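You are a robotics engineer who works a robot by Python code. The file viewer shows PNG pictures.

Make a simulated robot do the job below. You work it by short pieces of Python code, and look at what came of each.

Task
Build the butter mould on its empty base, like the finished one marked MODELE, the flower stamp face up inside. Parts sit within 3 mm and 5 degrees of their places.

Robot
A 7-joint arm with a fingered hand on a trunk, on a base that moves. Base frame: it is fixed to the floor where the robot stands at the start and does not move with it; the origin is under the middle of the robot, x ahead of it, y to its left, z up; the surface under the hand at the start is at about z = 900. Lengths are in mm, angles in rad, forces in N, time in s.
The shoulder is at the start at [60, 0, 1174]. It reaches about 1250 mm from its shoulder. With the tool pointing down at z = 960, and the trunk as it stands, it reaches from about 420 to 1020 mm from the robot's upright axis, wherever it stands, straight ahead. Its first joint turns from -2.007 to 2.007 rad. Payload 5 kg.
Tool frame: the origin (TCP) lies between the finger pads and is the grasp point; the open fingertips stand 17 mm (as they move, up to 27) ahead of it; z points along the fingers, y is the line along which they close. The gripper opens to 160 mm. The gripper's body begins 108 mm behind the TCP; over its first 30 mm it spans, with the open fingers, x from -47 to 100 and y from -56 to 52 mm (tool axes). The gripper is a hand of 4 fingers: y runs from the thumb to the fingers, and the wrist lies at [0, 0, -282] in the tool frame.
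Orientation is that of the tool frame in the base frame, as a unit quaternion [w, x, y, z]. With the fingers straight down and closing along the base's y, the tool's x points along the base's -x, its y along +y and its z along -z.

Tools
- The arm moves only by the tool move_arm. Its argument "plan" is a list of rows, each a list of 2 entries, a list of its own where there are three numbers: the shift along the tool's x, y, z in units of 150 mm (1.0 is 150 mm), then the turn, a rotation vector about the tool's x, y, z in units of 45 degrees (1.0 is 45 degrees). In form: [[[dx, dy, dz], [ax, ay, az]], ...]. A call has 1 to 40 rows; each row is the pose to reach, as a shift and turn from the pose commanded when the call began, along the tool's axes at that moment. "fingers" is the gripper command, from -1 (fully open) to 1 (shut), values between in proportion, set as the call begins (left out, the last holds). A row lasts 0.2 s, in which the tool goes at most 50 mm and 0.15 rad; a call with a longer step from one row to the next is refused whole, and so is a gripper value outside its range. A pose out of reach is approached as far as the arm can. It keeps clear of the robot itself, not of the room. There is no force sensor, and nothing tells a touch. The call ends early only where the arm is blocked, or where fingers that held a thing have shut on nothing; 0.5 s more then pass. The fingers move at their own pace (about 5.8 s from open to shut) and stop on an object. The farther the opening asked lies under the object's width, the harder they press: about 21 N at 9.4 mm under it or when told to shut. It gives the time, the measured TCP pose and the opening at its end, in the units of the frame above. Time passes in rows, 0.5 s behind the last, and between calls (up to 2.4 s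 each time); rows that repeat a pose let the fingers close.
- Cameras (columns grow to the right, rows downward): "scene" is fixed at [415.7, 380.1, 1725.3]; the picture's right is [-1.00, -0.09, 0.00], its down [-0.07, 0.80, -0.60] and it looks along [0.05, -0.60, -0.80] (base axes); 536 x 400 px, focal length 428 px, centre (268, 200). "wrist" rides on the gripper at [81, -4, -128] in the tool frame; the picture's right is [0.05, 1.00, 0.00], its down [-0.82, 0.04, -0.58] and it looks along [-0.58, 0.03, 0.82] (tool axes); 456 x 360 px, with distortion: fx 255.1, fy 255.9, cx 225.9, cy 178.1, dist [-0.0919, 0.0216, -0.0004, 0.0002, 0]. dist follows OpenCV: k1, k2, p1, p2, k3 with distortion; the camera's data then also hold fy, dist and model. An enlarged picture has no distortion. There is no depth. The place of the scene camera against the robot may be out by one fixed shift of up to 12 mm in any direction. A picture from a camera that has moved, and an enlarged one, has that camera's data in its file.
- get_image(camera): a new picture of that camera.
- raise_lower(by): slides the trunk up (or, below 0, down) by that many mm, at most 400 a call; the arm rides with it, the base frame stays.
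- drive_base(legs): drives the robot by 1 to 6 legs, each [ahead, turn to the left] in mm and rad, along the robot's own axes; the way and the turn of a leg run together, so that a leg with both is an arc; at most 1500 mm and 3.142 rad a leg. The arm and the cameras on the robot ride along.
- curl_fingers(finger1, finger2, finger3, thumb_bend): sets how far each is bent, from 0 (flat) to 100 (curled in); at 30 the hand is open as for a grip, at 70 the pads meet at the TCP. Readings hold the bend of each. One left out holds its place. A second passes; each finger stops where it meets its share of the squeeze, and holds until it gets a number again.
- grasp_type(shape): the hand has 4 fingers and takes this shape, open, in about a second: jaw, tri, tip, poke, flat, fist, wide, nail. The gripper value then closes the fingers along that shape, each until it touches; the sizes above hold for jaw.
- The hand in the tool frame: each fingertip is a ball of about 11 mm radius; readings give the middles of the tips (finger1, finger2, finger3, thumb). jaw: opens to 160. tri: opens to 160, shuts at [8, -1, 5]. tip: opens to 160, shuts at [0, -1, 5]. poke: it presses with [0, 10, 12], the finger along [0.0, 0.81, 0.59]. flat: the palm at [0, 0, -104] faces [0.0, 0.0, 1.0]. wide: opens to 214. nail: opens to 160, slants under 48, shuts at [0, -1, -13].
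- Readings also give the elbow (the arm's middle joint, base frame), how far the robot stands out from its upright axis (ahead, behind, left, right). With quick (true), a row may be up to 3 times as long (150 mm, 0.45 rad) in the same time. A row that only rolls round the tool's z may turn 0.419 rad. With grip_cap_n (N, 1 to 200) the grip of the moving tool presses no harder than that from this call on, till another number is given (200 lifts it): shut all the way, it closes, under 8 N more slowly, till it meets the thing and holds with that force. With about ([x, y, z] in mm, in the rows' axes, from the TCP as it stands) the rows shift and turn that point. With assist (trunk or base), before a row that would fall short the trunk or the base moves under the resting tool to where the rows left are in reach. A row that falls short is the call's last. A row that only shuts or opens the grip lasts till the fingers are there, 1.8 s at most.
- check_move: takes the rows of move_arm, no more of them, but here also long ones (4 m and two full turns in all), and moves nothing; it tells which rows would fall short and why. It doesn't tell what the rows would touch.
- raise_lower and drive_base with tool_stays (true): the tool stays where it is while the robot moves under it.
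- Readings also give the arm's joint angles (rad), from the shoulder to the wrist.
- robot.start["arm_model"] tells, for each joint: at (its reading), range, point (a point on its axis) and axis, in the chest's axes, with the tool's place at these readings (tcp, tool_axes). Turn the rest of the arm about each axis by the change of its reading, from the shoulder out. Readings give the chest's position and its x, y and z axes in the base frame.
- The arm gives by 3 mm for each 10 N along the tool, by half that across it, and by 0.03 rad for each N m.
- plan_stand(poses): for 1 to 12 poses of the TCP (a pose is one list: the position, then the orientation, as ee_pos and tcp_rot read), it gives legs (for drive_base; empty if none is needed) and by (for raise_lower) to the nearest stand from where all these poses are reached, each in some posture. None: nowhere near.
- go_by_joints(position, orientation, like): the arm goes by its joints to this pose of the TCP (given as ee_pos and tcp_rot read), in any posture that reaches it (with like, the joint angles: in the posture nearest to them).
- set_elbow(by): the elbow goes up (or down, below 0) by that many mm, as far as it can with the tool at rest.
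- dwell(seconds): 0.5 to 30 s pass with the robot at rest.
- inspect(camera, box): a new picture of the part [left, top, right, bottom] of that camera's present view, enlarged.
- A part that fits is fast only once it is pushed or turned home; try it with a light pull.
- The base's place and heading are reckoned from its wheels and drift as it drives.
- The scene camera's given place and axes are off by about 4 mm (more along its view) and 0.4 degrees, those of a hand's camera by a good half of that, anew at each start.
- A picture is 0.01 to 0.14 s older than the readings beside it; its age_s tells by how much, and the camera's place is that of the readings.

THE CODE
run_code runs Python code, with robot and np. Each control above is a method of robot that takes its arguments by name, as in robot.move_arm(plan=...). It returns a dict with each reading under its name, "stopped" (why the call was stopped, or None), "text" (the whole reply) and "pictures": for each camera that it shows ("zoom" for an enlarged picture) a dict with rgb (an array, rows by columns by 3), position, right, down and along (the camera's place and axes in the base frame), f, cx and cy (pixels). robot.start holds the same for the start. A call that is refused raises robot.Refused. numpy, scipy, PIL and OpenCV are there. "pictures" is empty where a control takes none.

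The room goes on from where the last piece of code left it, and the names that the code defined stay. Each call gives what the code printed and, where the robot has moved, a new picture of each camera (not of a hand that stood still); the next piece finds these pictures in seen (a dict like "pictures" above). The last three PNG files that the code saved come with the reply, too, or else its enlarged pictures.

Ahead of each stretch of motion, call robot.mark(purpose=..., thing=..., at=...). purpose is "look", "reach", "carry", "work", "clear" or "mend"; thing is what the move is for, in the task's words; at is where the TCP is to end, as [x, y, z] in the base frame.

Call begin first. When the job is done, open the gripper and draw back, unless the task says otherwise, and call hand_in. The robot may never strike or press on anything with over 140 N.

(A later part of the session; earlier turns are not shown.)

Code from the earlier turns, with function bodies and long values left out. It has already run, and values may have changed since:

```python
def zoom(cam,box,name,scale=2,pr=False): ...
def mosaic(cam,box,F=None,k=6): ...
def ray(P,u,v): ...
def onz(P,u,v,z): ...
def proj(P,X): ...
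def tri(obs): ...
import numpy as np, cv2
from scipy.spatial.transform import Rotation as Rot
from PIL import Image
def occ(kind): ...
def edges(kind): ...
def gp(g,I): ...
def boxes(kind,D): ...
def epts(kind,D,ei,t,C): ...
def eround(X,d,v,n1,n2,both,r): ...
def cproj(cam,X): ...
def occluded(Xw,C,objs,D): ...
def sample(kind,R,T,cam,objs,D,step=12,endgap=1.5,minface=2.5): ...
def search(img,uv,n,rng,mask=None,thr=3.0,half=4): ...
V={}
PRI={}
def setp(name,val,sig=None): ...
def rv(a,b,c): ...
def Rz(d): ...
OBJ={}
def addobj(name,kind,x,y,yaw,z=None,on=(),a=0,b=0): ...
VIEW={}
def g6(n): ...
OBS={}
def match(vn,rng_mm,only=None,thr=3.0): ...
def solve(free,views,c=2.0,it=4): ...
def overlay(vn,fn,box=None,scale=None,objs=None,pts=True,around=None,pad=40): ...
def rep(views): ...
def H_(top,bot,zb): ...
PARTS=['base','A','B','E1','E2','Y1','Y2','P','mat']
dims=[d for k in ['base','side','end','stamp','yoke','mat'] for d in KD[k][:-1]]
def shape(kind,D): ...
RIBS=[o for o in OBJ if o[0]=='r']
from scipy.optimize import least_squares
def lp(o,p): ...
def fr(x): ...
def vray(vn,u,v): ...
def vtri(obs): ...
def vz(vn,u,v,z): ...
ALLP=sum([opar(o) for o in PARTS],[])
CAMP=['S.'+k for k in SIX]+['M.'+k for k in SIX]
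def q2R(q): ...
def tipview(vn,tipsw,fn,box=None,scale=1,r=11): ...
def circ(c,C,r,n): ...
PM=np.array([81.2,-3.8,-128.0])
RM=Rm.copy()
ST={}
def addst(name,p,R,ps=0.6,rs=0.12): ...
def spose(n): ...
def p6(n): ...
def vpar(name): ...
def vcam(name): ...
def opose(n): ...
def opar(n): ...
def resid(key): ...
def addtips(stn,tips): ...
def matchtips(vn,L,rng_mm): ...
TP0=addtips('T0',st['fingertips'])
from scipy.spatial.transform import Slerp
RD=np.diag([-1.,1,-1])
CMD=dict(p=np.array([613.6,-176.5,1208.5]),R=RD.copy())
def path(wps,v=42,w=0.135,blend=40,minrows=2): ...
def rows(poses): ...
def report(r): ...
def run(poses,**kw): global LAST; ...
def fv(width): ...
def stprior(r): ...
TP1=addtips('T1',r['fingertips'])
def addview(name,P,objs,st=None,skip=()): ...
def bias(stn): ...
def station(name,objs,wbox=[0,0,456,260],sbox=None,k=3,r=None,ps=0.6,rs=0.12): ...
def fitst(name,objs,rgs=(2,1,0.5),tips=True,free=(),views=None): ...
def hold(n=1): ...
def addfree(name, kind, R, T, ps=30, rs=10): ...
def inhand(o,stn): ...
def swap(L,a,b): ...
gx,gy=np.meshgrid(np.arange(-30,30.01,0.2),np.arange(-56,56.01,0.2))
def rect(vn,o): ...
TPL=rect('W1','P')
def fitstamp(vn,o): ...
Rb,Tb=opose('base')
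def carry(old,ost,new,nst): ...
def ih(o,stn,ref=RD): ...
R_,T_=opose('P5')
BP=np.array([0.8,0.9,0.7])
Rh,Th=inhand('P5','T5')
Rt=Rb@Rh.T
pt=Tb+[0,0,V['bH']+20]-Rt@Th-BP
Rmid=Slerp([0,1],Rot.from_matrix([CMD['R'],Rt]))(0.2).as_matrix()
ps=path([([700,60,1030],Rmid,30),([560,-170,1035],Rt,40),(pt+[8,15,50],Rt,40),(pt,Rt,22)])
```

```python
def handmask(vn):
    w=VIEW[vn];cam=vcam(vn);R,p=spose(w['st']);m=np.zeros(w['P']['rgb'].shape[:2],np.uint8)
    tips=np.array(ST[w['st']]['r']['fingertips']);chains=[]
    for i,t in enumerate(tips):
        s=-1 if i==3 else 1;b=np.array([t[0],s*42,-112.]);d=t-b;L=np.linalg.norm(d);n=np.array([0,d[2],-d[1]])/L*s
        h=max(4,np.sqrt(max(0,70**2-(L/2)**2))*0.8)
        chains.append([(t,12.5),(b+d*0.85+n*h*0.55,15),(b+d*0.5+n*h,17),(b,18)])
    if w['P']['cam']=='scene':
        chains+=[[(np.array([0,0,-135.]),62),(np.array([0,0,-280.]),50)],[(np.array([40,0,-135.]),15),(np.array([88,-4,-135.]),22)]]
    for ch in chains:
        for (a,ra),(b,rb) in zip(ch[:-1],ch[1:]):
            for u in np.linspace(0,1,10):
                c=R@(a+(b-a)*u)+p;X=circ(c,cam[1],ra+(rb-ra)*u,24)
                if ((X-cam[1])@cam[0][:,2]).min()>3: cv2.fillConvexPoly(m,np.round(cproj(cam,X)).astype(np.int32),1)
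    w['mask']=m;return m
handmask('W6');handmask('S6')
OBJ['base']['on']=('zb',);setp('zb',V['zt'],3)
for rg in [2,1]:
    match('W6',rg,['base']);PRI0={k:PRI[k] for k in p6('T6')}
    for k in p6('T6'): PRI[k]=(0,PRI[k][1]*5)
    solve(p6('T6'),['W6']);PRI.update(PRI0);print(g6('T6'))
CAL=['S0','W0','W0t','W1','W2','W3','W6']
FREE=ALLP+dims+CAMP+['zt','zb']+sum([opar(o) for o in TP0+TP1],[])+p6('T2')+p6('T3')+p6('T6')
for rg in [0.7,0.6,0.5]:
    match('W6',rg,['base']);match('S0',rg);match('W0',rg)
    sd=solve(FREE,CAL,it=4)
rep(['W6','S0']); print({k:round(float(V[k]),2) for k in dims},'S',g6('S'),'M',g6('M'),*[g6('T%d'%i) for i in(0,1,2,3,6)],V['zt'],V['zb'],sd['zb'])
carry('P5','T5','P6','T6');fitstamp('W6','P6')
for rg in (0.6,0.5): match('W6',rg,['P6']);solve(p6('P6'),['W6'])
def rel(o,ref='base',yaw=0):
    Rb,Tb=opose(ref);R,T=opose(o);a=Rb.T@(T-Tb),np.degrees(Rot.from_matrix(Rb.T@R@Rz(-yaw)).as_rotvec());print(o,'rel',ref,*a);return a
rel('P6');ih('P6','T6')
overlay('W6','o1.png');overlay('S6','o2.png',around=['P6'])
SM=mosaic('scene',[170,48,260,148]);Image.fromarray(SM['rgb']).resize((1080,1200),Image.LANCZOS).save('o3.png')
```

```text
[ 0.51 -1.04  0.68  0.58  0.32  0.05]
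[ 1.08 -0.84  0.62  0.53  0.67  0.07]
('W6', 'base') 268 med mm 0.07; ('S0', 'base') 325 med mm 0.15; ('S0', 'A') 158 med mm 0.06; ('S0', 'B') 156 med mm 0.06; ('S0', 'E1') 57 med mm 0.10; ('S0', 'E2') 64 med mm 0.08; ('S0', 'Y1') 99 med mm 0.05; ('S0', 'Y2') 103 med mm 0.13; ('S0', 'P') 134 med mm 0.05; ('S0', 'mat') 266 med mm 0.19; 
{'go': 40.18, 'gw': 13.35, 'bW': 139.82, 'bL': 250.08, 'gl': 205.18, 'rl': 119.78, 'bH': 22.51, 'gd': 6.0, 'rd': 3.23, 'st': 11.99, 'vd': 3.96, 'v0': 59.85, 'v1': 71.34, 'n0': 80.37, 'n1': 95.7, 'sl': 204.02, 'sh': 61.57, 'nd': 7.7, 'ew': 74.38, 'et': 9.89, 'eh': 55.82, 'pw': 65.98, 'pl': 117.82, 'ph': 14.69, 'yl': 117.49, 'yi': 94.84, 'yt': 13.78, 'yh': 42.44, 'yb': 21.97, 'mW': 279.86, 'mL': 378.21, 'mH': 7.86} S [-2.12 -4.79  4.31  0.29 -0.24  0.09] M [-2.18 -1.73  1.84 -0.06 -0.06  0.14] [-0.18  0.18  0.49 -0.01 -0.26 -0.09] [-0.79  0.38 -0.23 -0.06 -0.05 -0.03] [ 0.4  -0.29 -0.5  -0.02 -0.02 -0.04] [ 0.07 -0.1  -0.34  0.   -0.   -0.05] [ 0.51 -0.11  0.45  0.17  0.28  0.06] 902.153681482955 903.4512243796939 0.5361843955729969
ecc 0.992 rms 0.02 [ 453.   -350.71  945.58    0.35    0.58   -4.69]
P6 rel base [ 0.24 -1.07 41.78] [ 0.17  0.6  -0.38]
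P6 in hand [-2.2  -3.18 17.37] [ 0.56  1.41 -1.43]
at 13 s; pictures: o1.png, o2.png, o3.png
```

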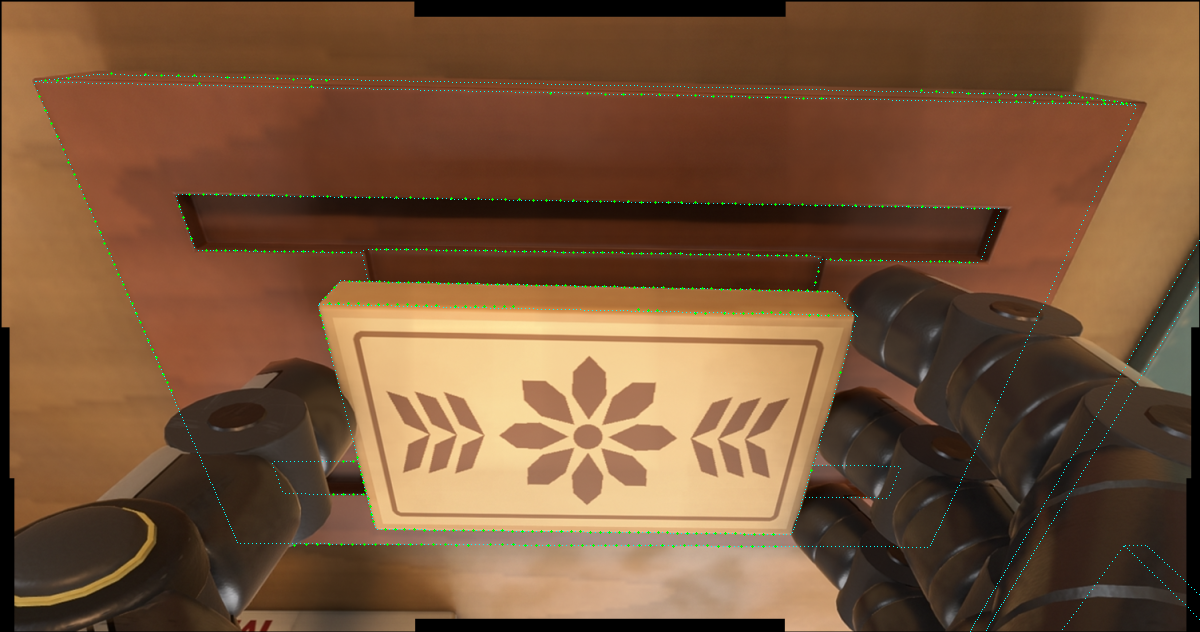

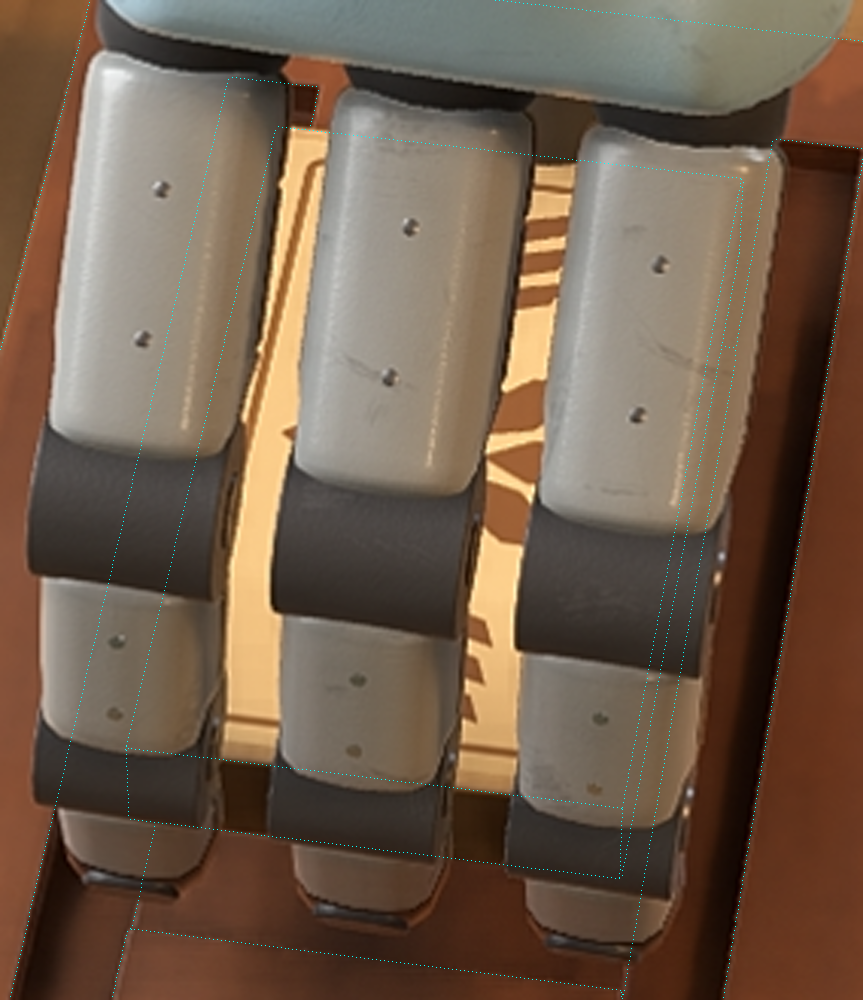

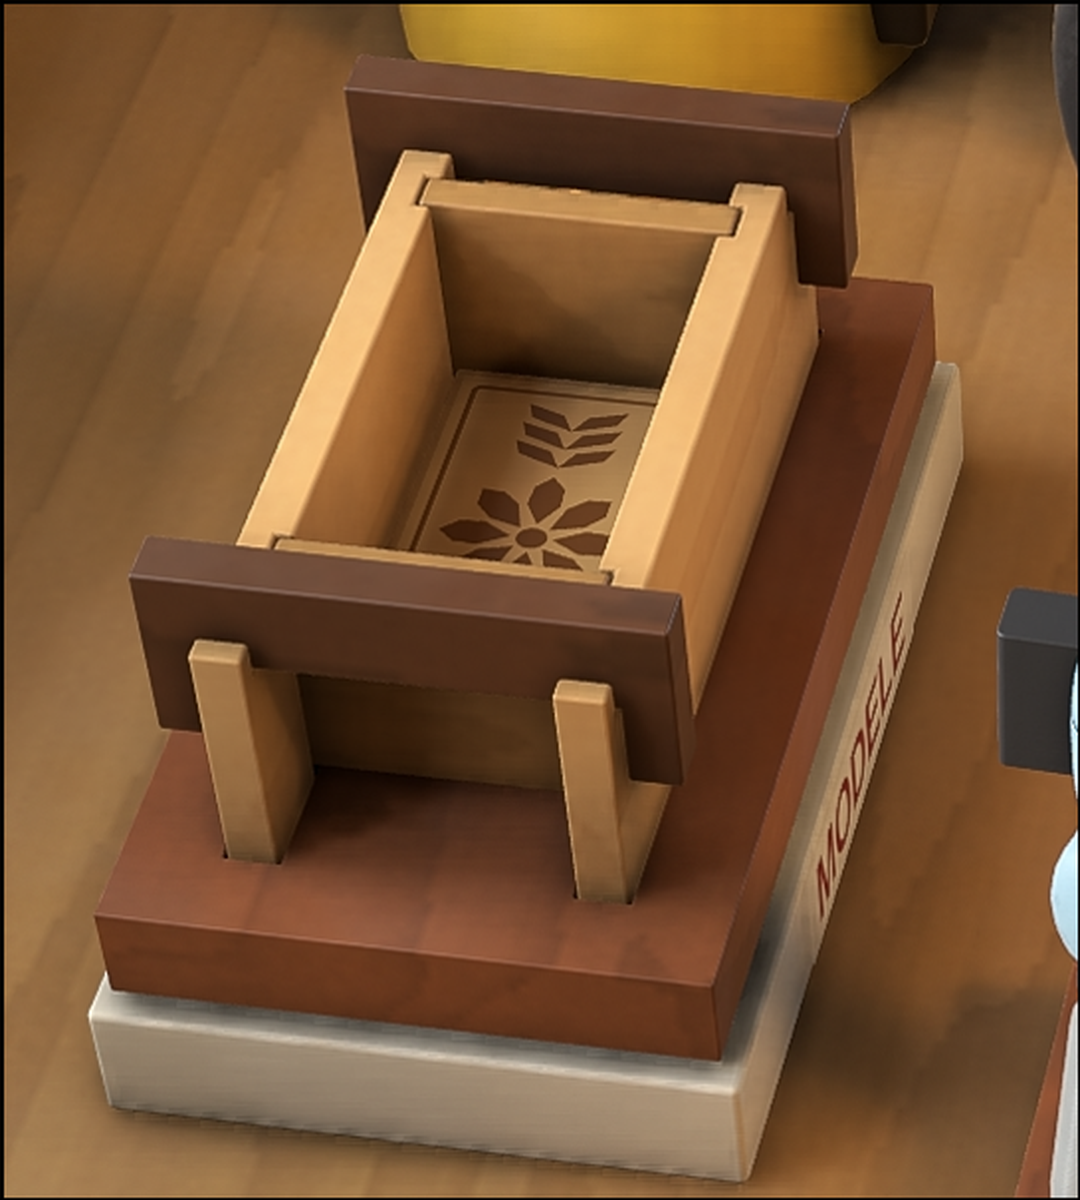

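```python
def pnp(vn,params,pts,scale=1,box=(0,0)):
    uv=(np.array([u for p,u in pts],float)+.5)/scale-.5+box[:2]
    x0=np.array([V[k] for k in params])
    def f(x):
        for k,v in zip(params,x): V[k]=v
        return np.r_[(cproj(vcam(vn),np.array([lp(*p) for p,u in pts]))-uv).ravel(),(x-x0)*0.3]
    s=least_squares(f,x0);f(s.x);print('pnp',s.x,s.fun[:-len(params)])
bw,bl,bh,gl,ga,gb=V['bW']/2,V['bL']/2,V['bH'],V['gl']/2,V['go']-V['gw']/2,V['go']+V['gw']/2
sc=1200/VIEW['W6']['P']['rgb'].shape[1]
pnp('W6',p6('T6'),[(('base',[-bw,-bl,bh]),(33,80)),(('base',[-bw,bl,bh]),(1146,103)),(('base',[-gb,-gl,bh]),(176,194)),(('base',[-gb,gl,bh]),(1009,208)),(('base',[-ga,-gl,bh]),(196,251)),(('base',[-ga,gl,bh]),(987,262))],sc)
for rg in [1,0.7]:
    match('W6',rg,['base']);PRI0={k:PRI[k] for k in p6('T6')}
    for k in p6('T6'): PRI[k]=(0,PRI[k][1]*10)
    solve(p6('T6'),['W6']);PRI.update(PRI0);print(g6('T6'));rep(['W6'])
for rg in [0.6,0.6,0.5]:
    sd=solve(FREE,CAL,it=6);match('W6',rg,['base']);match('S0',rg);match('W0',rg)
rep(['W6','S0']); print({k:round(float(V[k]),2) for k in dims},'S',g6('S'),'M',g6('M'),*[g6('T%d'%i) for i in(0,1,2,3,6)],V['zt'],V['zb'],sd['zb'])
carry('P5','T5','P6','T6');fitstamp('W6','P6')
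for rg in (0.6,0.5): match('W6',rg,['P6']);solve(p6('P6'),['W6'])
rel('P6');ih('P6','T6')
overlay('W6','o1.png',box=[0,60,700,420]);overlay('W6','o2.png',box=[800,80,1500,440]);overlay('S0','o3.png',around=['base'])
```

```text
pnp [ 1.17 -1.51 -1.49  0.36  1.01  0.04] [-0.16  0.1   0.09  0.06  0.22  0.45 -0.74  0.1  -0.08 -0.64  0.67 -0.13]
[ 1.22 -0.94 -1.37  0.08  0.91  0.02]
('W6', 'P6') 143 med mm 0.16; ('W6', 'base') 281 med mm 0.13; 
[ 1.01 -0.71 -1.07 -0.07  0.51 -0.01]
('W6', 'P6') 143 med mm 0.17; ('W6', 'base') 281 med mm 0.08; 
('W6', 'P6') 143 med mm 0.04; ('W6', 'base') 371 med mm 0.07; ('S0', 'base') 332 med mm 0.11; ('S0', 'A') 158 med mm 0.06; ('S0', 'B') 156 med mm 0.06; ('S0', 'E1') 57 med mm 0.10; ('S0', 'E2') 64 med mm 0.08; ('S0', 'Y1') 99 med mm 0.05; ('S0', 'Y2') 103 med mm 0.13; ('S0', 'P') 134 med mm 0.05; ('S0', 'mat') 267 med mm 0.16; 
{'go': 40.06, 'gw': 13.26, 'bW': 139.84, 'bL': 249.82, 'gl': 205.17, 'rl': 119.42, 'bH': 22.66, 'gd': 6.0, 'rd': 3.05, 'st': 11.98, 'vd': 3.96, 'v0': 59.84, 'v1': 71.34, 'n0': 80.37, 'n1': 95.69, 'sl': 204.0, 'sh': 61.55, 'nd': 7.7, 'ew': 74.38, 'et': 9.88, 'eh': 55.82, 'pw': 66.03, 'pl': 117.77, 'ph': 14.68, 'yl': 117.49, 'yi': 94.84, 'yt': 13.78, 'yh': 42.4, 'yb': 21.96, 'mW': 279.82, 'mL': 378.16, 'mH': 7.9} S [-2.18 -4.5   4.22  0.31 -0.23  0.1 ] M [-1.87 -1.61  2.   -0.18 -0.1   0.14] [-0.4   0.25  0.58  0.01 -0.15 -0.08] [-0.89  0.41 -0.16 -0.04  0.05 -0.02] [ 0.29 -0.28 -0.43  0.    0.01 -0.04] [-0.03 -0.08 -0.28  0.01  0.01 -0.05] [ 0.53 -0.1   0.28  0.1  -0.02  0.02] 902.237686101034 904.4128375428744 0.27716953744898676
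ecc 0.991 rms 0.02 [ 453.09 -350.71  945.45    0.24    0.17   -4.76]
P6 rel base [ 0.66 -1.97 40.72] [ 0.06  0.27 -0.45]
P6 in hand [-2.17 -3.17 17.32] [ 0.62  1.39 -1.38]
at 13 s; pictures: o1.png, o2.png, o3.png
```

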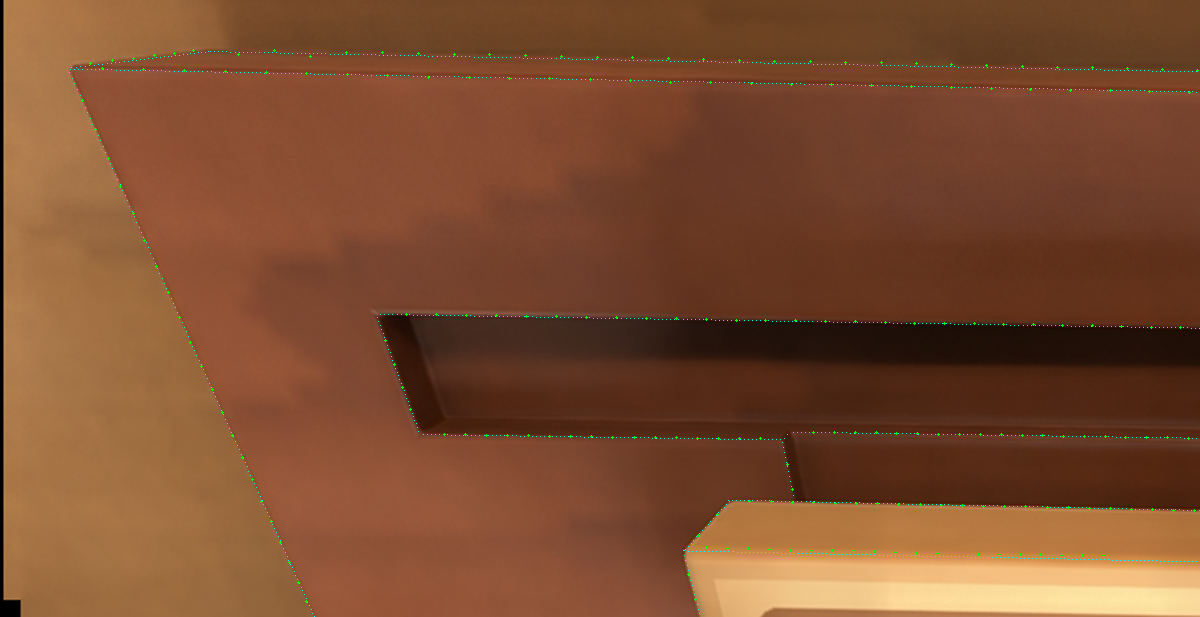

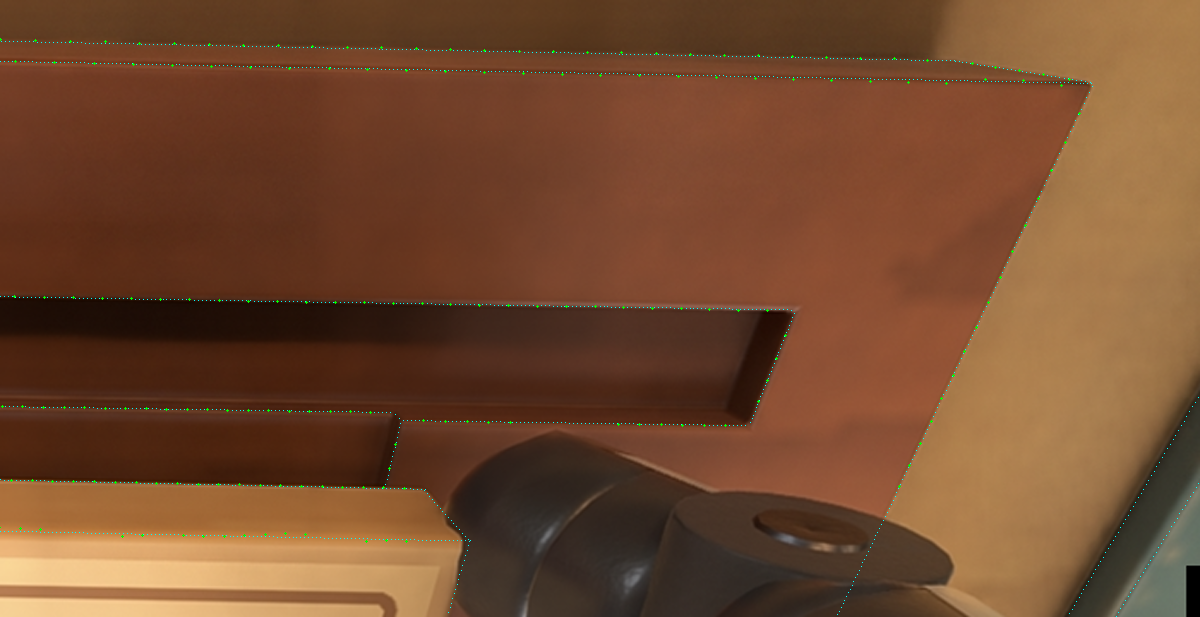

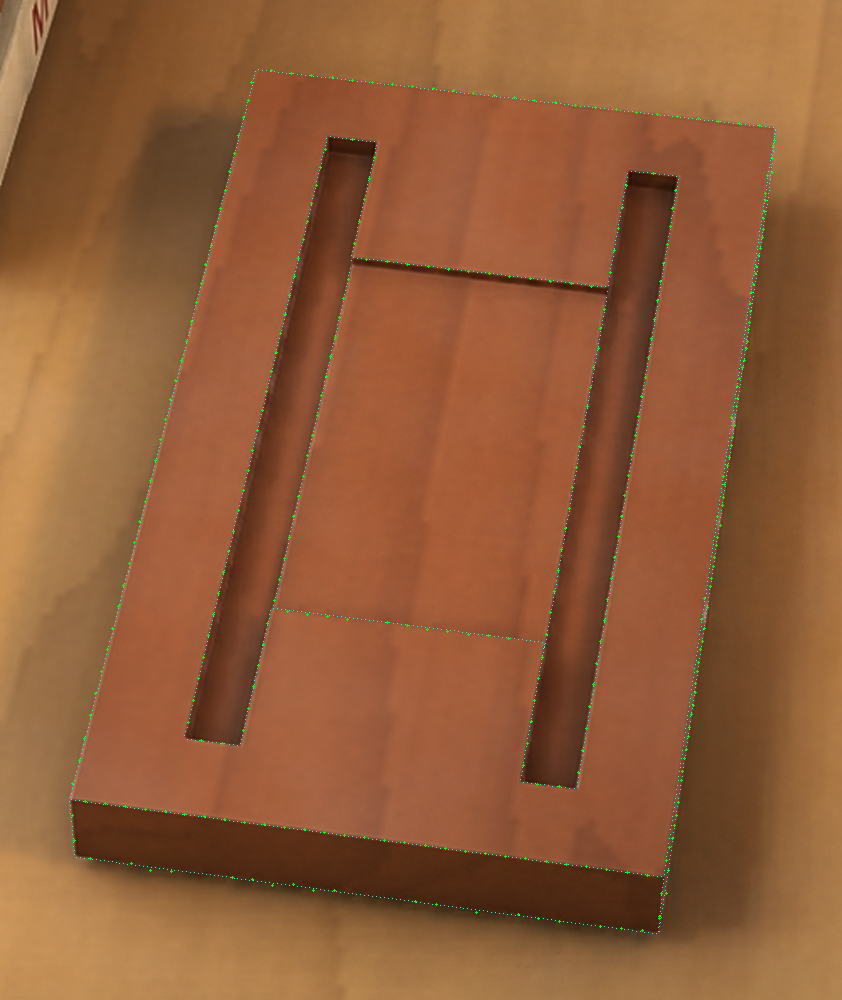

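```python
V_save=dict(V)
for k in ['S.f','M.f']: setp(k,0,0.5)
for k in ['M.u','M.v','S.u','S.v']: setp(k,0,0.5)
def vpar(name): return p6('S')+['S.f','S.u','S.v'] if VIEW[name]['P']['cam']=='scene' else p6('M')+['M.f','M.u','M.v']+p6(VIEW[name]['st'])
def vcam(name):
    w=VIEW[name];P=w['P'];c='S' if P['cam']=='scene' else 'M';s=g6(c);I=(P['f']*(1+V[c+'.f']/100),P['cx']+P['f']*V[c+'.u']/100,P['cy']+P['f']*V[c+'.v']/100)
    if c=='S': return (w['R']@rv(*s[3:]),P['position']+s[:3],*I)
    R,p=spose(w['st']); return (R@RM@rv(*s[3:]),p+R@(PM+s[:3]),*I)
def cost(views): return sum(float((OBS[k]['wt']**2*4*np.log(1+(resid(k)/(2*OBS[k]['sig']))**2)).sum()) for k in OBS if k[0] in views)
print(cost(CAL))
for extra in (['S.f','M.f'],['S.f','M.f','M.u','M.v','S.u','S.v'],['S.f','M.f','M.u','M.v','S.u','S.v','rw','rb']):
    V.update(V_save)
    sd=solve(FREE+p6('P6')+extra,CAL,it=8)
    print(cost(CAL),{k:(round(float(V[k]),2),round(float(sd[k]),2)) for k in extra+['zt','zb']});print({k:round(float(V[k]),2) for k in dims},'S',g6('S'),'M',g6('M'));rel('P6')
```

```text
446.14142203209366
425.6424204692322 {'S.f': (0.04, 0.25), 'M.f': (-0.05, 0.16), 'zt': (902.1, 0.64), 'zb': (904.34, 0.53)}
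{'go': 40.06, 'gw': 13.26, 'bW': 139.92, 'bL': 249.62, 'gl': 205.0, 'rl': 119.34, 'bH': 22.66, 'gd': 6.0, 'rd': 3.04, 'st': 11.99, 'vd': 3.96, 'v0': 59.86, 'v1': 71.36, 'n0': 80.39, 'n1': 95.71, 'sl': 204.06, 'sh': 61.61, 'nd': 7.7, 'ew': 74.4, 'et': 9.89, 'eh': 55.85, 'pw': 66.01, 'pl': 117.85, 'ph': 14.67, 'yl': 117.52, 'yi': 94.87, 'yt': 13.78, 'yh': 42.47, 'yb': 21.99, 'mW': 279.93, 'mL': 378.3, 'mH': 7.87} S [-2.2  -4.72  4.82  0.28 -0.24  0.09] M [-1.87 -1.71  2.14 -0.21 -0.08  0.14]
P6 rel base [ 0.72 -2.02 40.58] [ 0.14  0.1  -0.38]
421.91408616850487 {'S.f': (0.14, 0.27), 'M.f': (0.01, 0.17), 'M.u': (0.18, 0.11), 'M.v': (0.12, 0.18), 'S.u': (0.0, 0.23), 'S.v': (0.04, 0.27), 'zt': (902.07, 0.64), 'zb': (904.29, 0.54)}
{'go': 40.05, 'gw': 13.25, 'bW': 139.89, 'bL': 249.65, 'gl': 205.01, 'rl': 119.35, 'bH': 22.64, 'gd': 6.0, 'rd': 3.04, 'st': 11.99, 'vd': 3.96, 'v0': 59.88, 'v1': 71.39, 'n0': 80.42, 'n1': 95.75, 'sl': 204.15, 'sh': 61.6, 'nd': 7.71, 'ew': 74.38, 'et': 9.9, 'eh': 55.83, 'pw': 66.03, 'pl': 117.93, 'ph': 14.68, 'yl': 117.57, 'yi': 94.9, 'yt': 13.78, 'yh': 42.4, 'yb': 21.96, 'mW': 279.88, 'mL': 378.34, 'mH': 7.91} S [-2.37 -3.96  5.27  0.27 -0.24  0.09] M [-1.87 -1.52  1.98 -0.25 -0.04  0.14]
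P6 rel base [ 0.76 -1.99 40.5 ] [ 0.07  0.08 -0.42]
407.57336212766734 {'S.f': (0.03, 0.27), 'M.f': (0.01, 0.17), 'M.u': (0.21, 0.11), 'M.v': (0.09, 0.18), 'S.u': (0.02, 0.23), 'S.v': (0.12, 0.27), 'rw': (1.3, 0.1), 'rb': (0.59, 0.15), 'zt': (901.99, 0.64), 'zb': (904.31, 0.54)}
{'go': 40.06, 'gw': 13.13, 'bW': 139.96, 'bL': 249.89, 'gl': 204.9, 'rl': 119.21, 'bH': 22.79, 'gd': 6.0, 'rd': 3.06, 'st': 12.07, 'vd': 3.96, 'v0': 59.97, 'v1': 71.32, 'n0': 80.51, 'n1': 95.68, 'sl': 204.37, 'sh': 61.73, 'nd': 7.74, 'ew': 74.53, 'et': 10.05, 'eh': 55.97, 'pw': 66.24, 'pl': 118.11, 'ph': 14.75, 'yl': 117.59, 'yi': 94.92, 'yt': 13.78, 'yh': 42.44, 'yb': 21.97, 'mW': 279.94, 'mL': 378.41, 'mH': 7.93} S [-2.48 -4.44  4.45  0.24 -0.24  0.1 ] M [-1.87 -1.45  1.97 -0.23 -0.05  0.14]
P6 rel base [ 0.8  -1.98 40.55] [ 0.06  0.11 -0.43]
at 13 s; pictures: none, as the robot has not moved
```

```python
V.update(V_save);V['rw']=1.15;V['rb']=0.35
sd=solve(FREE+p6('P6'),CAL,it=8);TPL=rect('W1','P');rel('P6')
def target(o,stn,pos,yaw=0,tilt=(0,0),ref='base',gain=(1,1,1)):
    # commanded pose that brings held part o (as measured at station stn) to pos in ref's frame
    Rb,Tb=opose(ref);R,T=opose(o);c=ST[stn]['cmd'];Rs,ps_=spose(stn)
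    d=Rot.from_matrix(rv(*tilt,0)@Rz(yaw)@R.T@Rb).as_rotvec()*gain;dR=Rot.from_rotvec(Rb@d).as_matrix()
    pn=Tb+Rb@np.array(pos,float)+dR@(ps_-T)
    return c['p']+(pn-ps_),dR@c['R']
p,R=target('P6','T6',[0,0,V['bH']+3.0],gain=(0,0,1))
r=run(path([(p,R,8)]))
def look_stamp(n,prev):
    station(n,swap(PARTS,'P','P'+n)+RIBS,wbox=[0,0,456,225]);carry('P'+prev,'T'+prev,'P'+n,'T'+n);handmask('W'+n)
    fitst(n,['base'],rgs=(3,2,1,0.6),tips=False);carry('P'+prev,'T'+prev,'P'+n,'T'+n);fitstamp('W'+n,'P'+n)
    fitst(n,['base','P'+n],rgs=(0.6,0.5),free=p6('P'+n),tips=False);ih('P'+n,'T'+n);rel('P'+n);overlay('W'+n,'o1.png')
look_stamp('7','6')
```

```text
P6 rel base [ 0.78 -1.98 40.51] [ 0.06  0.08 -0.43]
t 13.6 stopped None pos [450.0, -346.0, 948.0] err [ 0.02 -0.25  0.64] roterr deg [ 0.25 -0.01 -0.13]
  w 111.7 tips [[29.4, 65.0, 6.2], [0.5, 65.6, 7.0], [-29.9, 66.4, 6.6], [-0.4, -71.4, 4.1]] bend [43.0, 42.0, 42.0, 42.0] 
  q [0.876, 0.445, 0.164, 2.182, -0.103, 0.513, -2.11] chest [0.6, 0.4, 1173.8] elbow [226.1, -189.9, 1607.7]
  cam-derived err [ 1.11 -0.73  0.8 ] [ 0.22 -0.02 -0.26]
('W7', 'base') 349 med mm 0.05; 
st [ 0.51  0.09 -0.46  0.12 -0.01  0.09] bias [ 1.07 -0.4   0.26] [ 0.35 -0.03 -0.14]
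ecc 0.988 rms 0.02 [ 453.4  -349.32  930.26    0.31    0.16   -4.22]
('W7', 'base') 349 med mm 0.05; ('W7', 'P7') 157 med mm 0.04; 
st [ 0.51  0.09 -0.46  0.13 -0.01  0.09] bias [ 1.07 -0.4   0.26] [ 0.35 -0.03 -0.14]
P7 in hand [-2.22 -3.09 17.32] [ 0.57  1.4  -1.43]
P7 rel base [ 0.48 -0.44 25.98] [0.15 0.26 0.1 ]
at 14 s; pictures: scene, wrist, o1.png
```

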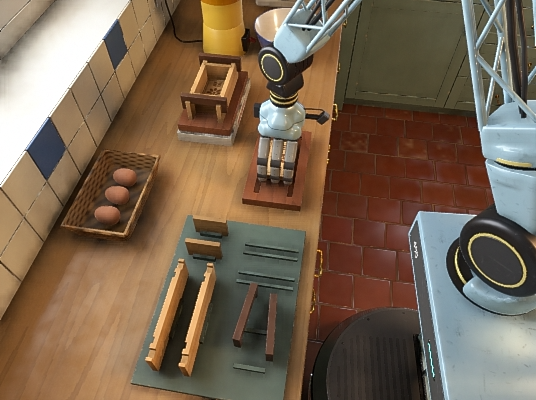

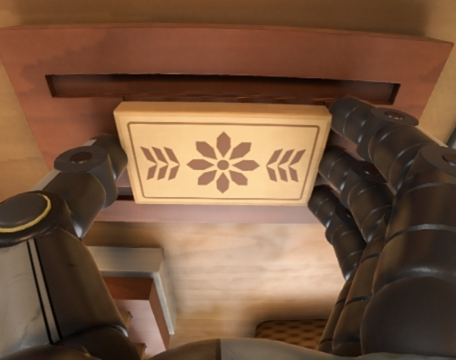

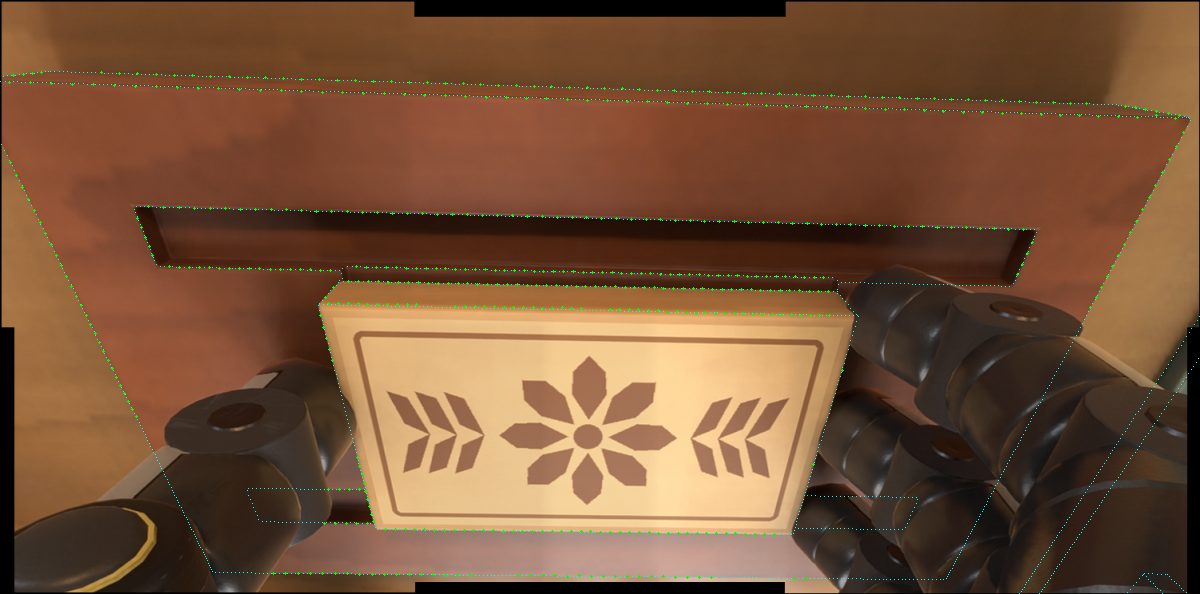

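```python
p,R=target('P7','T7',[0,0,V['bH']-0.2],tilt=(0.65,0),gain=(1,0,1))
r=run(path([(p,R,2)]),grip_cap_n=3)
look_stamp('8','7')
R_,T_=opose('P8');tp=np.array([opose(n)[1] for n in ST['T8']['tips']]);print((tp-T_)@R_,tp[:,2]-11-V['zb']-V['bH'])
```

```text
t 14.5 stopped None pos [449.7, -345.9, 943.4] err [ 0.17 -0.48 -0.48] roterr deg [0.33 0.   0.09]
  w 110.7 tips [[29.4, 65.0, 6.2], [-0.5, 65.8, 6.1], [-29.2, 66.2, 6.2], [-0.1, -72.2, 4.3]] bend [43.0, 42.0, 42.0, 42.0] 
  q [0.885, 0.452, 0.169, 2.178, -0.098, 0.513, -2.119] chest [0.6, 0.1, 1173.8] elbow [227.3, -195.0, 1605.5]
  cam-derived err [ 1.14 -0.58  0.45] [ 0.17  0.04 -0.09]
('W8', 'base') 367 med mm 0.06; 
st [-0.13 -0.63  0.27  0.01  0.03 -0.02] bias [ 0.53 -1.16  0.26] [ 0.22  0.06 -0.06]
ecc 0.992 rms 0.02 [ 452.34 -350.12  927.2     0.58    0.21   -4.25]
('W8', 'base') 365 med mm 0.06; ('W8', 'P8') 156 med mm 0.03; 
st [-0.12 -0.61  0.26  0.    0.04 -0.02] bias [ 0.54 -1.14  0.25] [ 0.21  0.07 -0.06]
P8 in hand [-2.23 -3.54 16.84] [ 0.63  1.34 -1.44]
P8 rel base [-0.51 -1.29 22.94] [0.44 0.3  0.09]
[[-30.14  69.2   10.67]
 [ -0.24  69.24  11.48]
 [ 28.45  68.92  12.05]
 [ -4.14 -68.71  11.7 ]] [0.63 1.28 1.7  0.47]
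at 14 s; pictures: scene, wrist, o1.png
```

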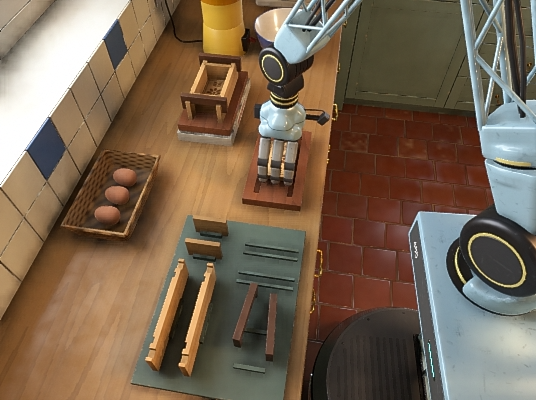

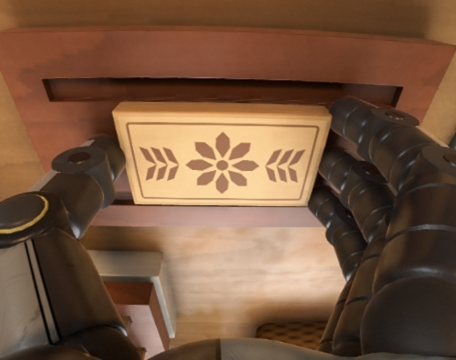

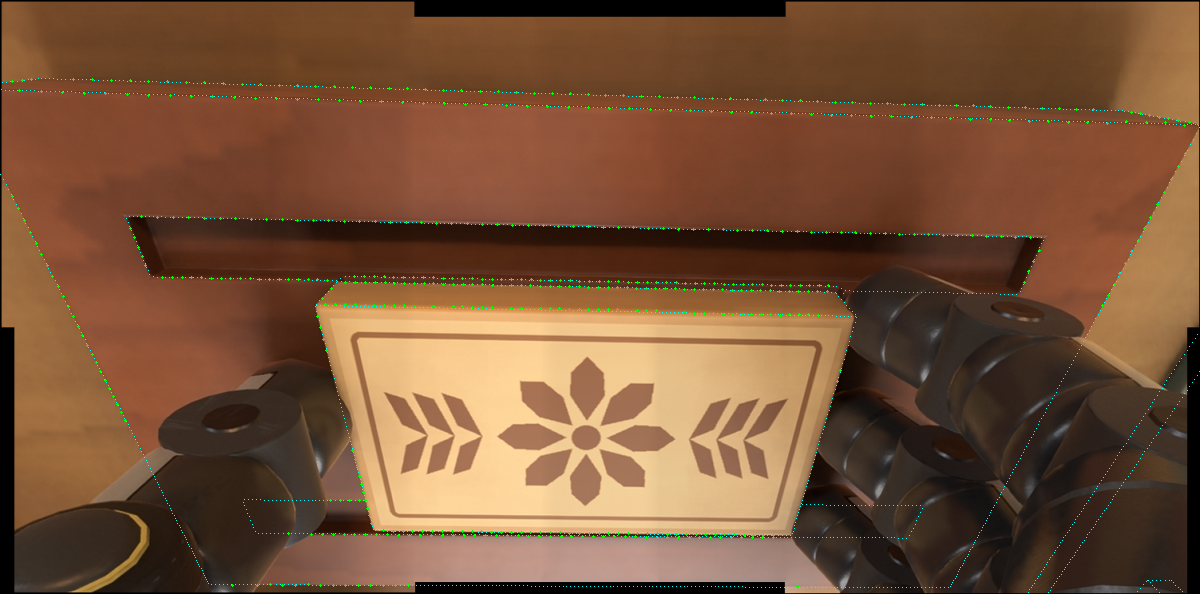

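```python
Rb,Tb=opose('base')
c=CMD['p'];R=CMD['R']
r=run([(c+Rb@[0.4,1.1,0.1],R),(c+Rb@[0.4,1.2,-0.4],R),(c+Rb@[0.4,1.2,-1.0],R)])
look_stamp('9','8')
R_,T_=opose('P9');tp=np.array([opose(n)[1] for n in ST['T9']['tips']]);print((tp-T_)@R_,tp[:,2]-11-V['zb']-V['bH'])
```

```text
t 15.2 stopped None pos [449.8, -343.9, 943.5] err [-0.22  0.36  0.62] roterr deg [ 0.1   0.01 -0.03]
  w 111.2 tips [[29.4, 65.0, 6.2], [-0.5, 65.8, 6.1], [-29.2, 66.2, 6.2], [-0.1, -72.2, 4.3]] bend [43.0, 42.0, 42.0, 42.0] 
  q [0.878, 0.452, 0.168, 2.182, -0.101, 0.51, -2.112] chest [0.6, 0.5, 1173.9] elbow [229.4, -193.4, 1606.7]
  cam-derived err [0.53 0.08 1.91] [ 0.01 -0.01 -0.13]
('W9', 'base') 364 med mm 0.06; 
st [ 0.63 -0.19 -0.24  0.16  0.03  0.02] bias [0.79 0.03 1.03] [ 0.2   0.02 -0.08]
ecc 0.992 rms 0.02 [ 453.1  -347.91  926.79    0.82    0.1    -4.26]
('W9', 'base') 352 med mm 0.06; ('W9', 'P9') 154 med mm 0.03; 
st [ 0.65 -0.15 -0.27  0.14  0.07  0.02] bias [0.8  0.07 0.99] [ 0.18  0.06 -0.09]
P9 in hand [-2.23 -3.67 17.02] [ 0.42  1.34 -1.44]
P9 rel base [ 0.07  1.01 22.51] [0.62 0.27 0.07]
[[-30.14  69.37  10.6 ]
 [ -0.24  69.41  11.4 ]
 [ 28.45  69.09  11.97]
 [ -4.15 -68.54  12.14]] [0.32 0.98 1.41 0.26]
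at 15 s; pictures: scene, wrist, o1.png
```

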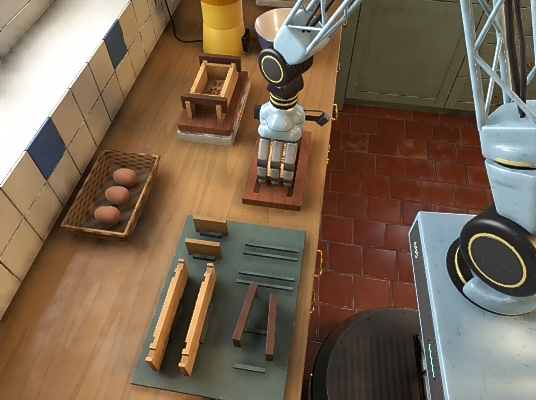

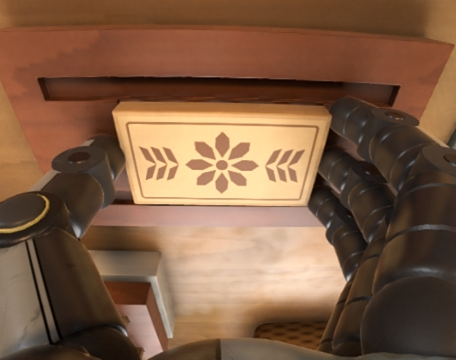

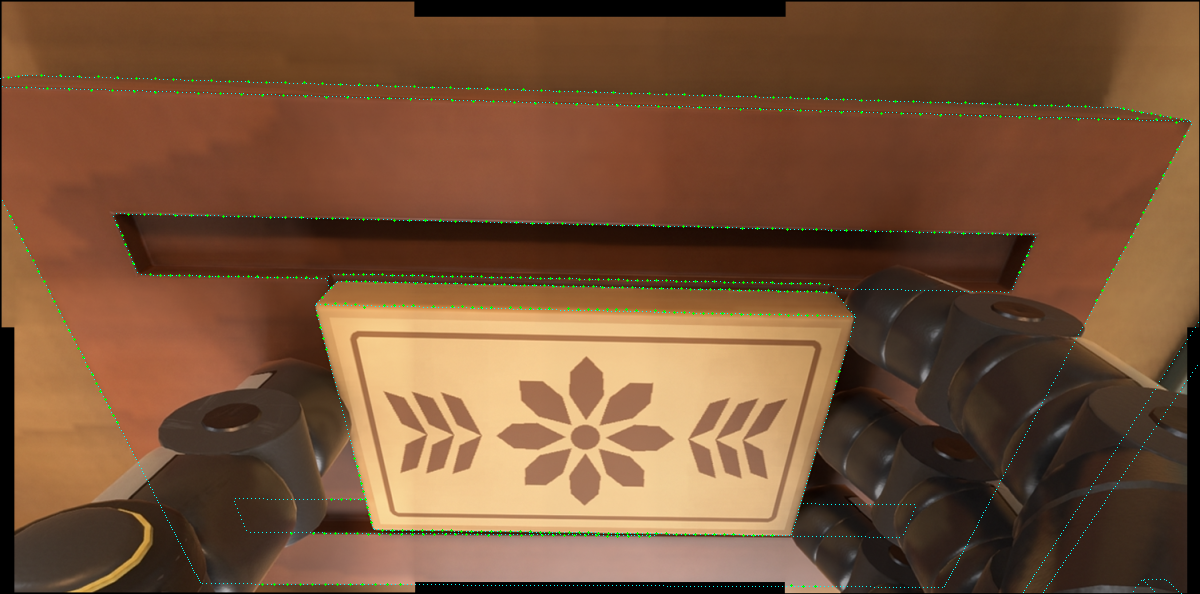

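```python
c=CMD['p'];R=CMD['R']
r=run([(c+Rb@[0,-1.1,0],R),(c+Rb@[0,-1.2,-0.2],R),(c+Rb@[0,-1.2,-1.0],R)])
look_stamp('10','9')
R_,T_=opose('P10');tp=np.array([opose(n)[1] for n in ST['T10']['tips']]);print((tp-T_)@R_,tp[:,2]-11-V['zb']-V['bH'])
```

```text
t 16.0 stopped None pos [449.7, -344.7, 942.8] err [-0.23  0.75  0.92] roterr deg [-0.02  0.02 -0.03]
  w 111.2 tips [[29.4, 65.0, 6.2], [-0.5, 65.8, 6.1], [-30.0, 66.9, 6.3], [-0.1, -72.2, 4.3]] bend [43.0, 42.0, 42.0, 42.0] 
  q [0.878, 0.452, 0.166, 2.182, -0.103, 0.51, -2.11] chest [0.6, 0.5, 1173.8] elbow [229.4, -193.4, 1606.7]
  cam-derived err [0.11 0.3  2.37] [-0.07  0.12 -0.1 ]
('W10', 'base') 368 med mm 0.06; 
st [ 0.97 -0.24  0.19  0.14 -0.04  0.04] bias [0.91 0.28 1.83] [ 0.08  0.05 -0.04]
ecc 0.989 rms 0.02 [ 453.12 -348.85  926.6     0.72    0.15   -4.22]
('W10', 'base') 356 med mm 0.06; ('W10', 'P10') 159 med mm 0.03; 
st [ 0.99 -0.18  0.15  0.1   0.01  0.03] bias [0.93 0.35 1.8 ] [ 0.04  0.1  -0.05]
P10 in hand [-2.23 -3.64 17.01] [ 0.36  1.33 -1.46]
P10 rel base [ 0.16  0.09 22.33] [0.54 0.3  0.13]
[[-30.11  69.36  10.53]
 [ -0.21  69.39  11.32]
 [ 29.3   69.74  11.81]
 [ -4.17 -68.56  12.2 ]] [-0.02  0.62  0.97  0.24]
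at 16 s; pictures: scene, wrist, o1.png
```

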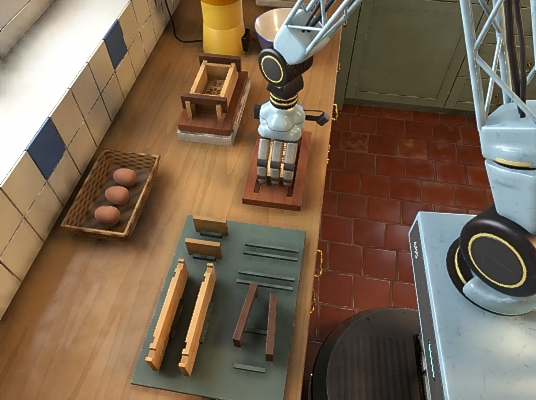

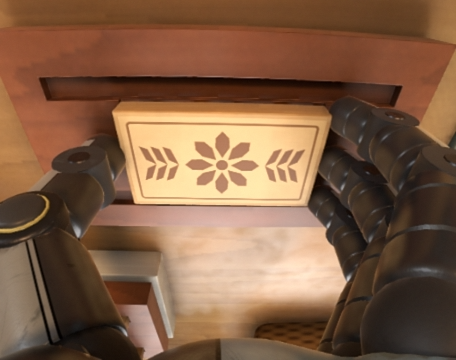

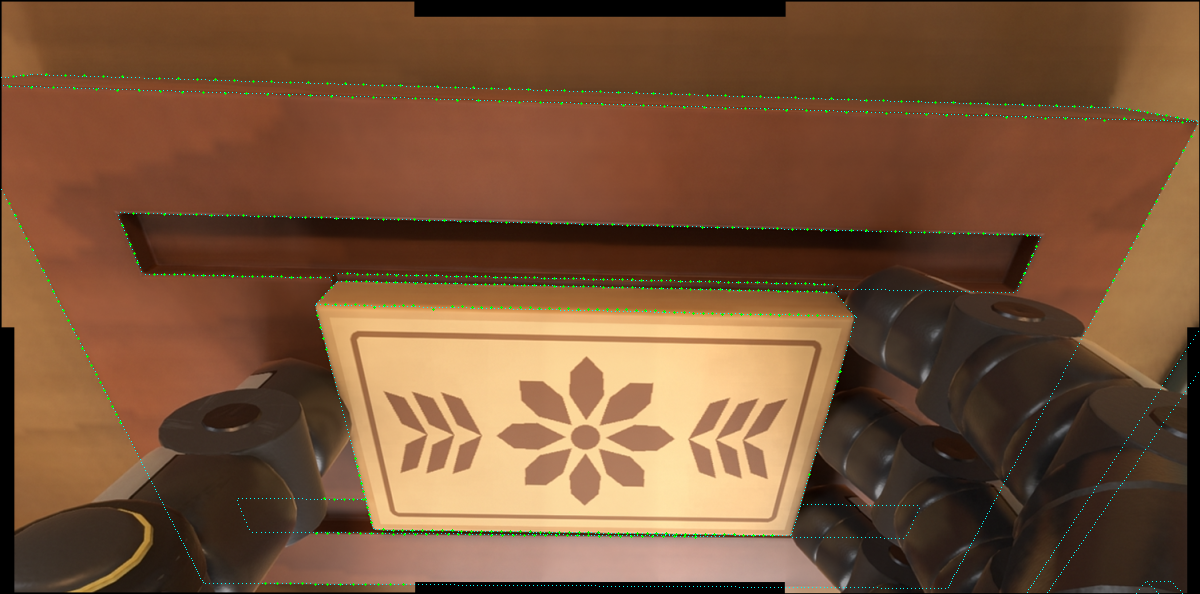

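```python
robot.mark(purpose='clear',thing='flower stamp',at=(CMD['p']+[0,0,60]).round(1).tolist())
r=robot.curl_fingers(thumb_bend=36);LAST=r;report(r)
def look_stamp2(n,prev):
    station(n,swap(PARTS,'P','P'+n)+RIBS,wbox=[0,0,456,225]);addfree('P'+n,'stamp',Rb,Tb+[0,0,V['bH']-V['rd']]);handmask('W'+n)
    fitst(n,['base'],rgs=(3,2,1,0.6),tips=False);fitstamp('W'+n,'P'+n)
    fitst(n,['base','P'+n],rgs=(0.6,0.5),free=p6('P'+n),tips=False);rel('P'+n);overlay('W'+n,'o1.png')
look_stamp2('11','10')
```

```text
t 16.9 stopped None pos [450.9, -342.8, 944.4] err [0.97 2.65 2.52] roterr deg [-0.24  0.14  0.08]
  w 126.9 tips [[29.4, 65.0, 6.2], [-0.5, 65.8, 6.1], [-30.0, 66.9, 6.3], [0.0, -74.0, 5.5]] bend [43.0, 42.0, 42.0, 40.0] 
  q [0.871, 0.45, 0.162, 2.183, -0.106, 0.508, -2.103] chest [0.5, 0.6, 1173.8] elbow [230.9, -190.0, 1606.1]
  cam-derived err [1.31 1.23 2.32] [-0.19  0.14 -0.1 ]
('W11', 'base') 367 med mm 0.06; 
st [ 0.   -1.04 -0.47  0.06 -0.03 -0.06] bias [1.15 0.9  1.95] [-0.15  0.11 -0.11]
ecc 0.99 rms 0.01 [ 453.35 -348.6   926.02    1.08    0.01   -4.31]
('W11', 'base') 359 med mm 0.06; ('W11', 'P11') 160 med mm 0.03; 
st [ 0.02 -1.01 -0.5   0.04 -0.   -0.06] bias [1.16 0.93 1.92] [-0.16  0.14 -0.12]
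P11 rel base [ 0.38  0.33 21.76] [0.92 0.19 0.04]
at 17 s; pictures: scene, wrist, o1.png
```

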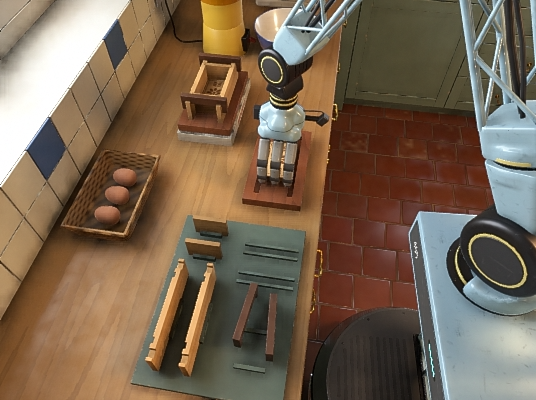

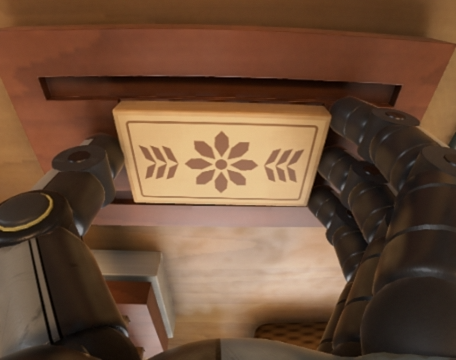

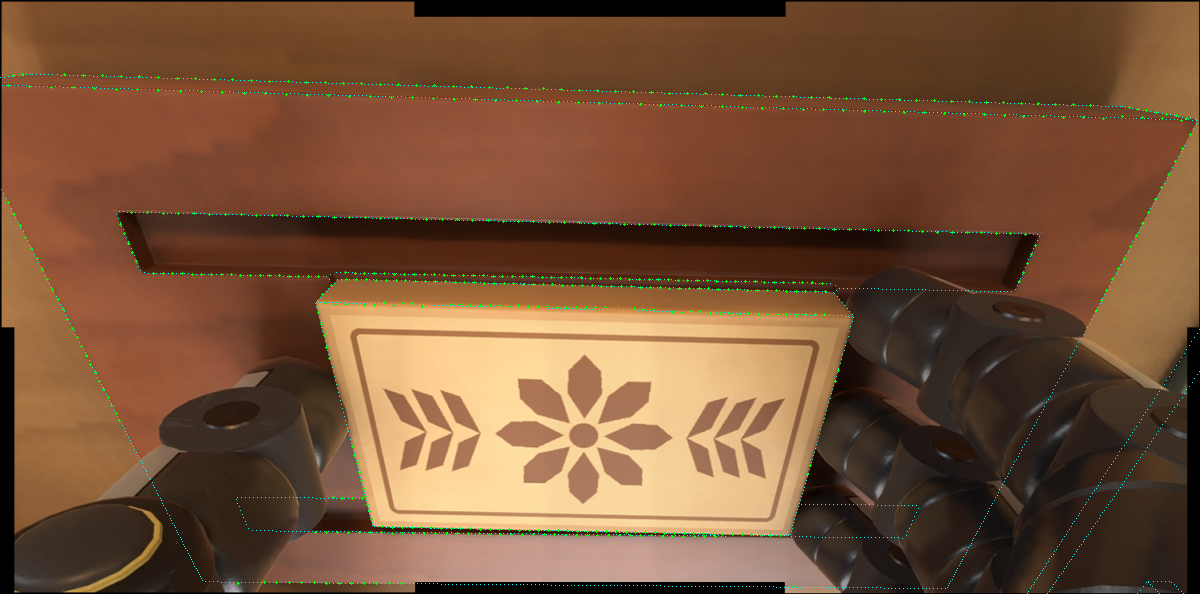

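```python
c=CMD['p'];R=CMD['R']
r=run([(c+Rb@[0,-0.4,1.0],R),(c+Rb@[0,-0.4,2.0],R),(c+Rb@[0,-0.4,5],R)],fingers=fv(130))
look_stamp2('12','11')
```

```text
t 18.0 stopped None pos [450.7, -345.2, 946.9] err [0.8  0.65 0.02] roterr deg [ 0.1   0.01 -0.03]
  w 123.8 tips [[29.7, 73.2, 6.0], [-0.2, 72.7, 6.4], [-30.2, 74.0, 6.0], [-0.3, -78.7, 5.4]] bend [39.0, 39.0, 38.0, 38.0] 
  q [0.885, 0.447, 0.171, 2.178, -0.098, 0.52, -2.119] chest [0.8, 0.4, 1173.8] elbow [226.0, -191.8, 1606.6]
  cam-derived err [ 0.42 -0.14  1.18] [ 0.2   0.01 -0.07]
('W12', 'base') 380 med mm 0.06; 
st [-0.09 -0.18 -0.08  0.04  0.02  0.  ] bias [0.53 0.08 0.52] [ 0.21  0.03 -0.06]
ecc 0.99 rms 0.02 [ 453.01 -349.44  923.98    0.03    0.06   -4.41]
('W12', 'base') 380 med mm 0.06; ('W12', 'P12') 190 med mm 0.04; 
st [-0.09 -0.18 -0.08  0.04  0.02  0.  ] bias [0.53 0.08 0.52] [ 0.21  0.03 -0.06]
P12 rel base [ 0.13 -0.58 19.69] [-0.1  -0.04 -0.08]
at 18 s; pictures: scene, wrist, o1.png
```

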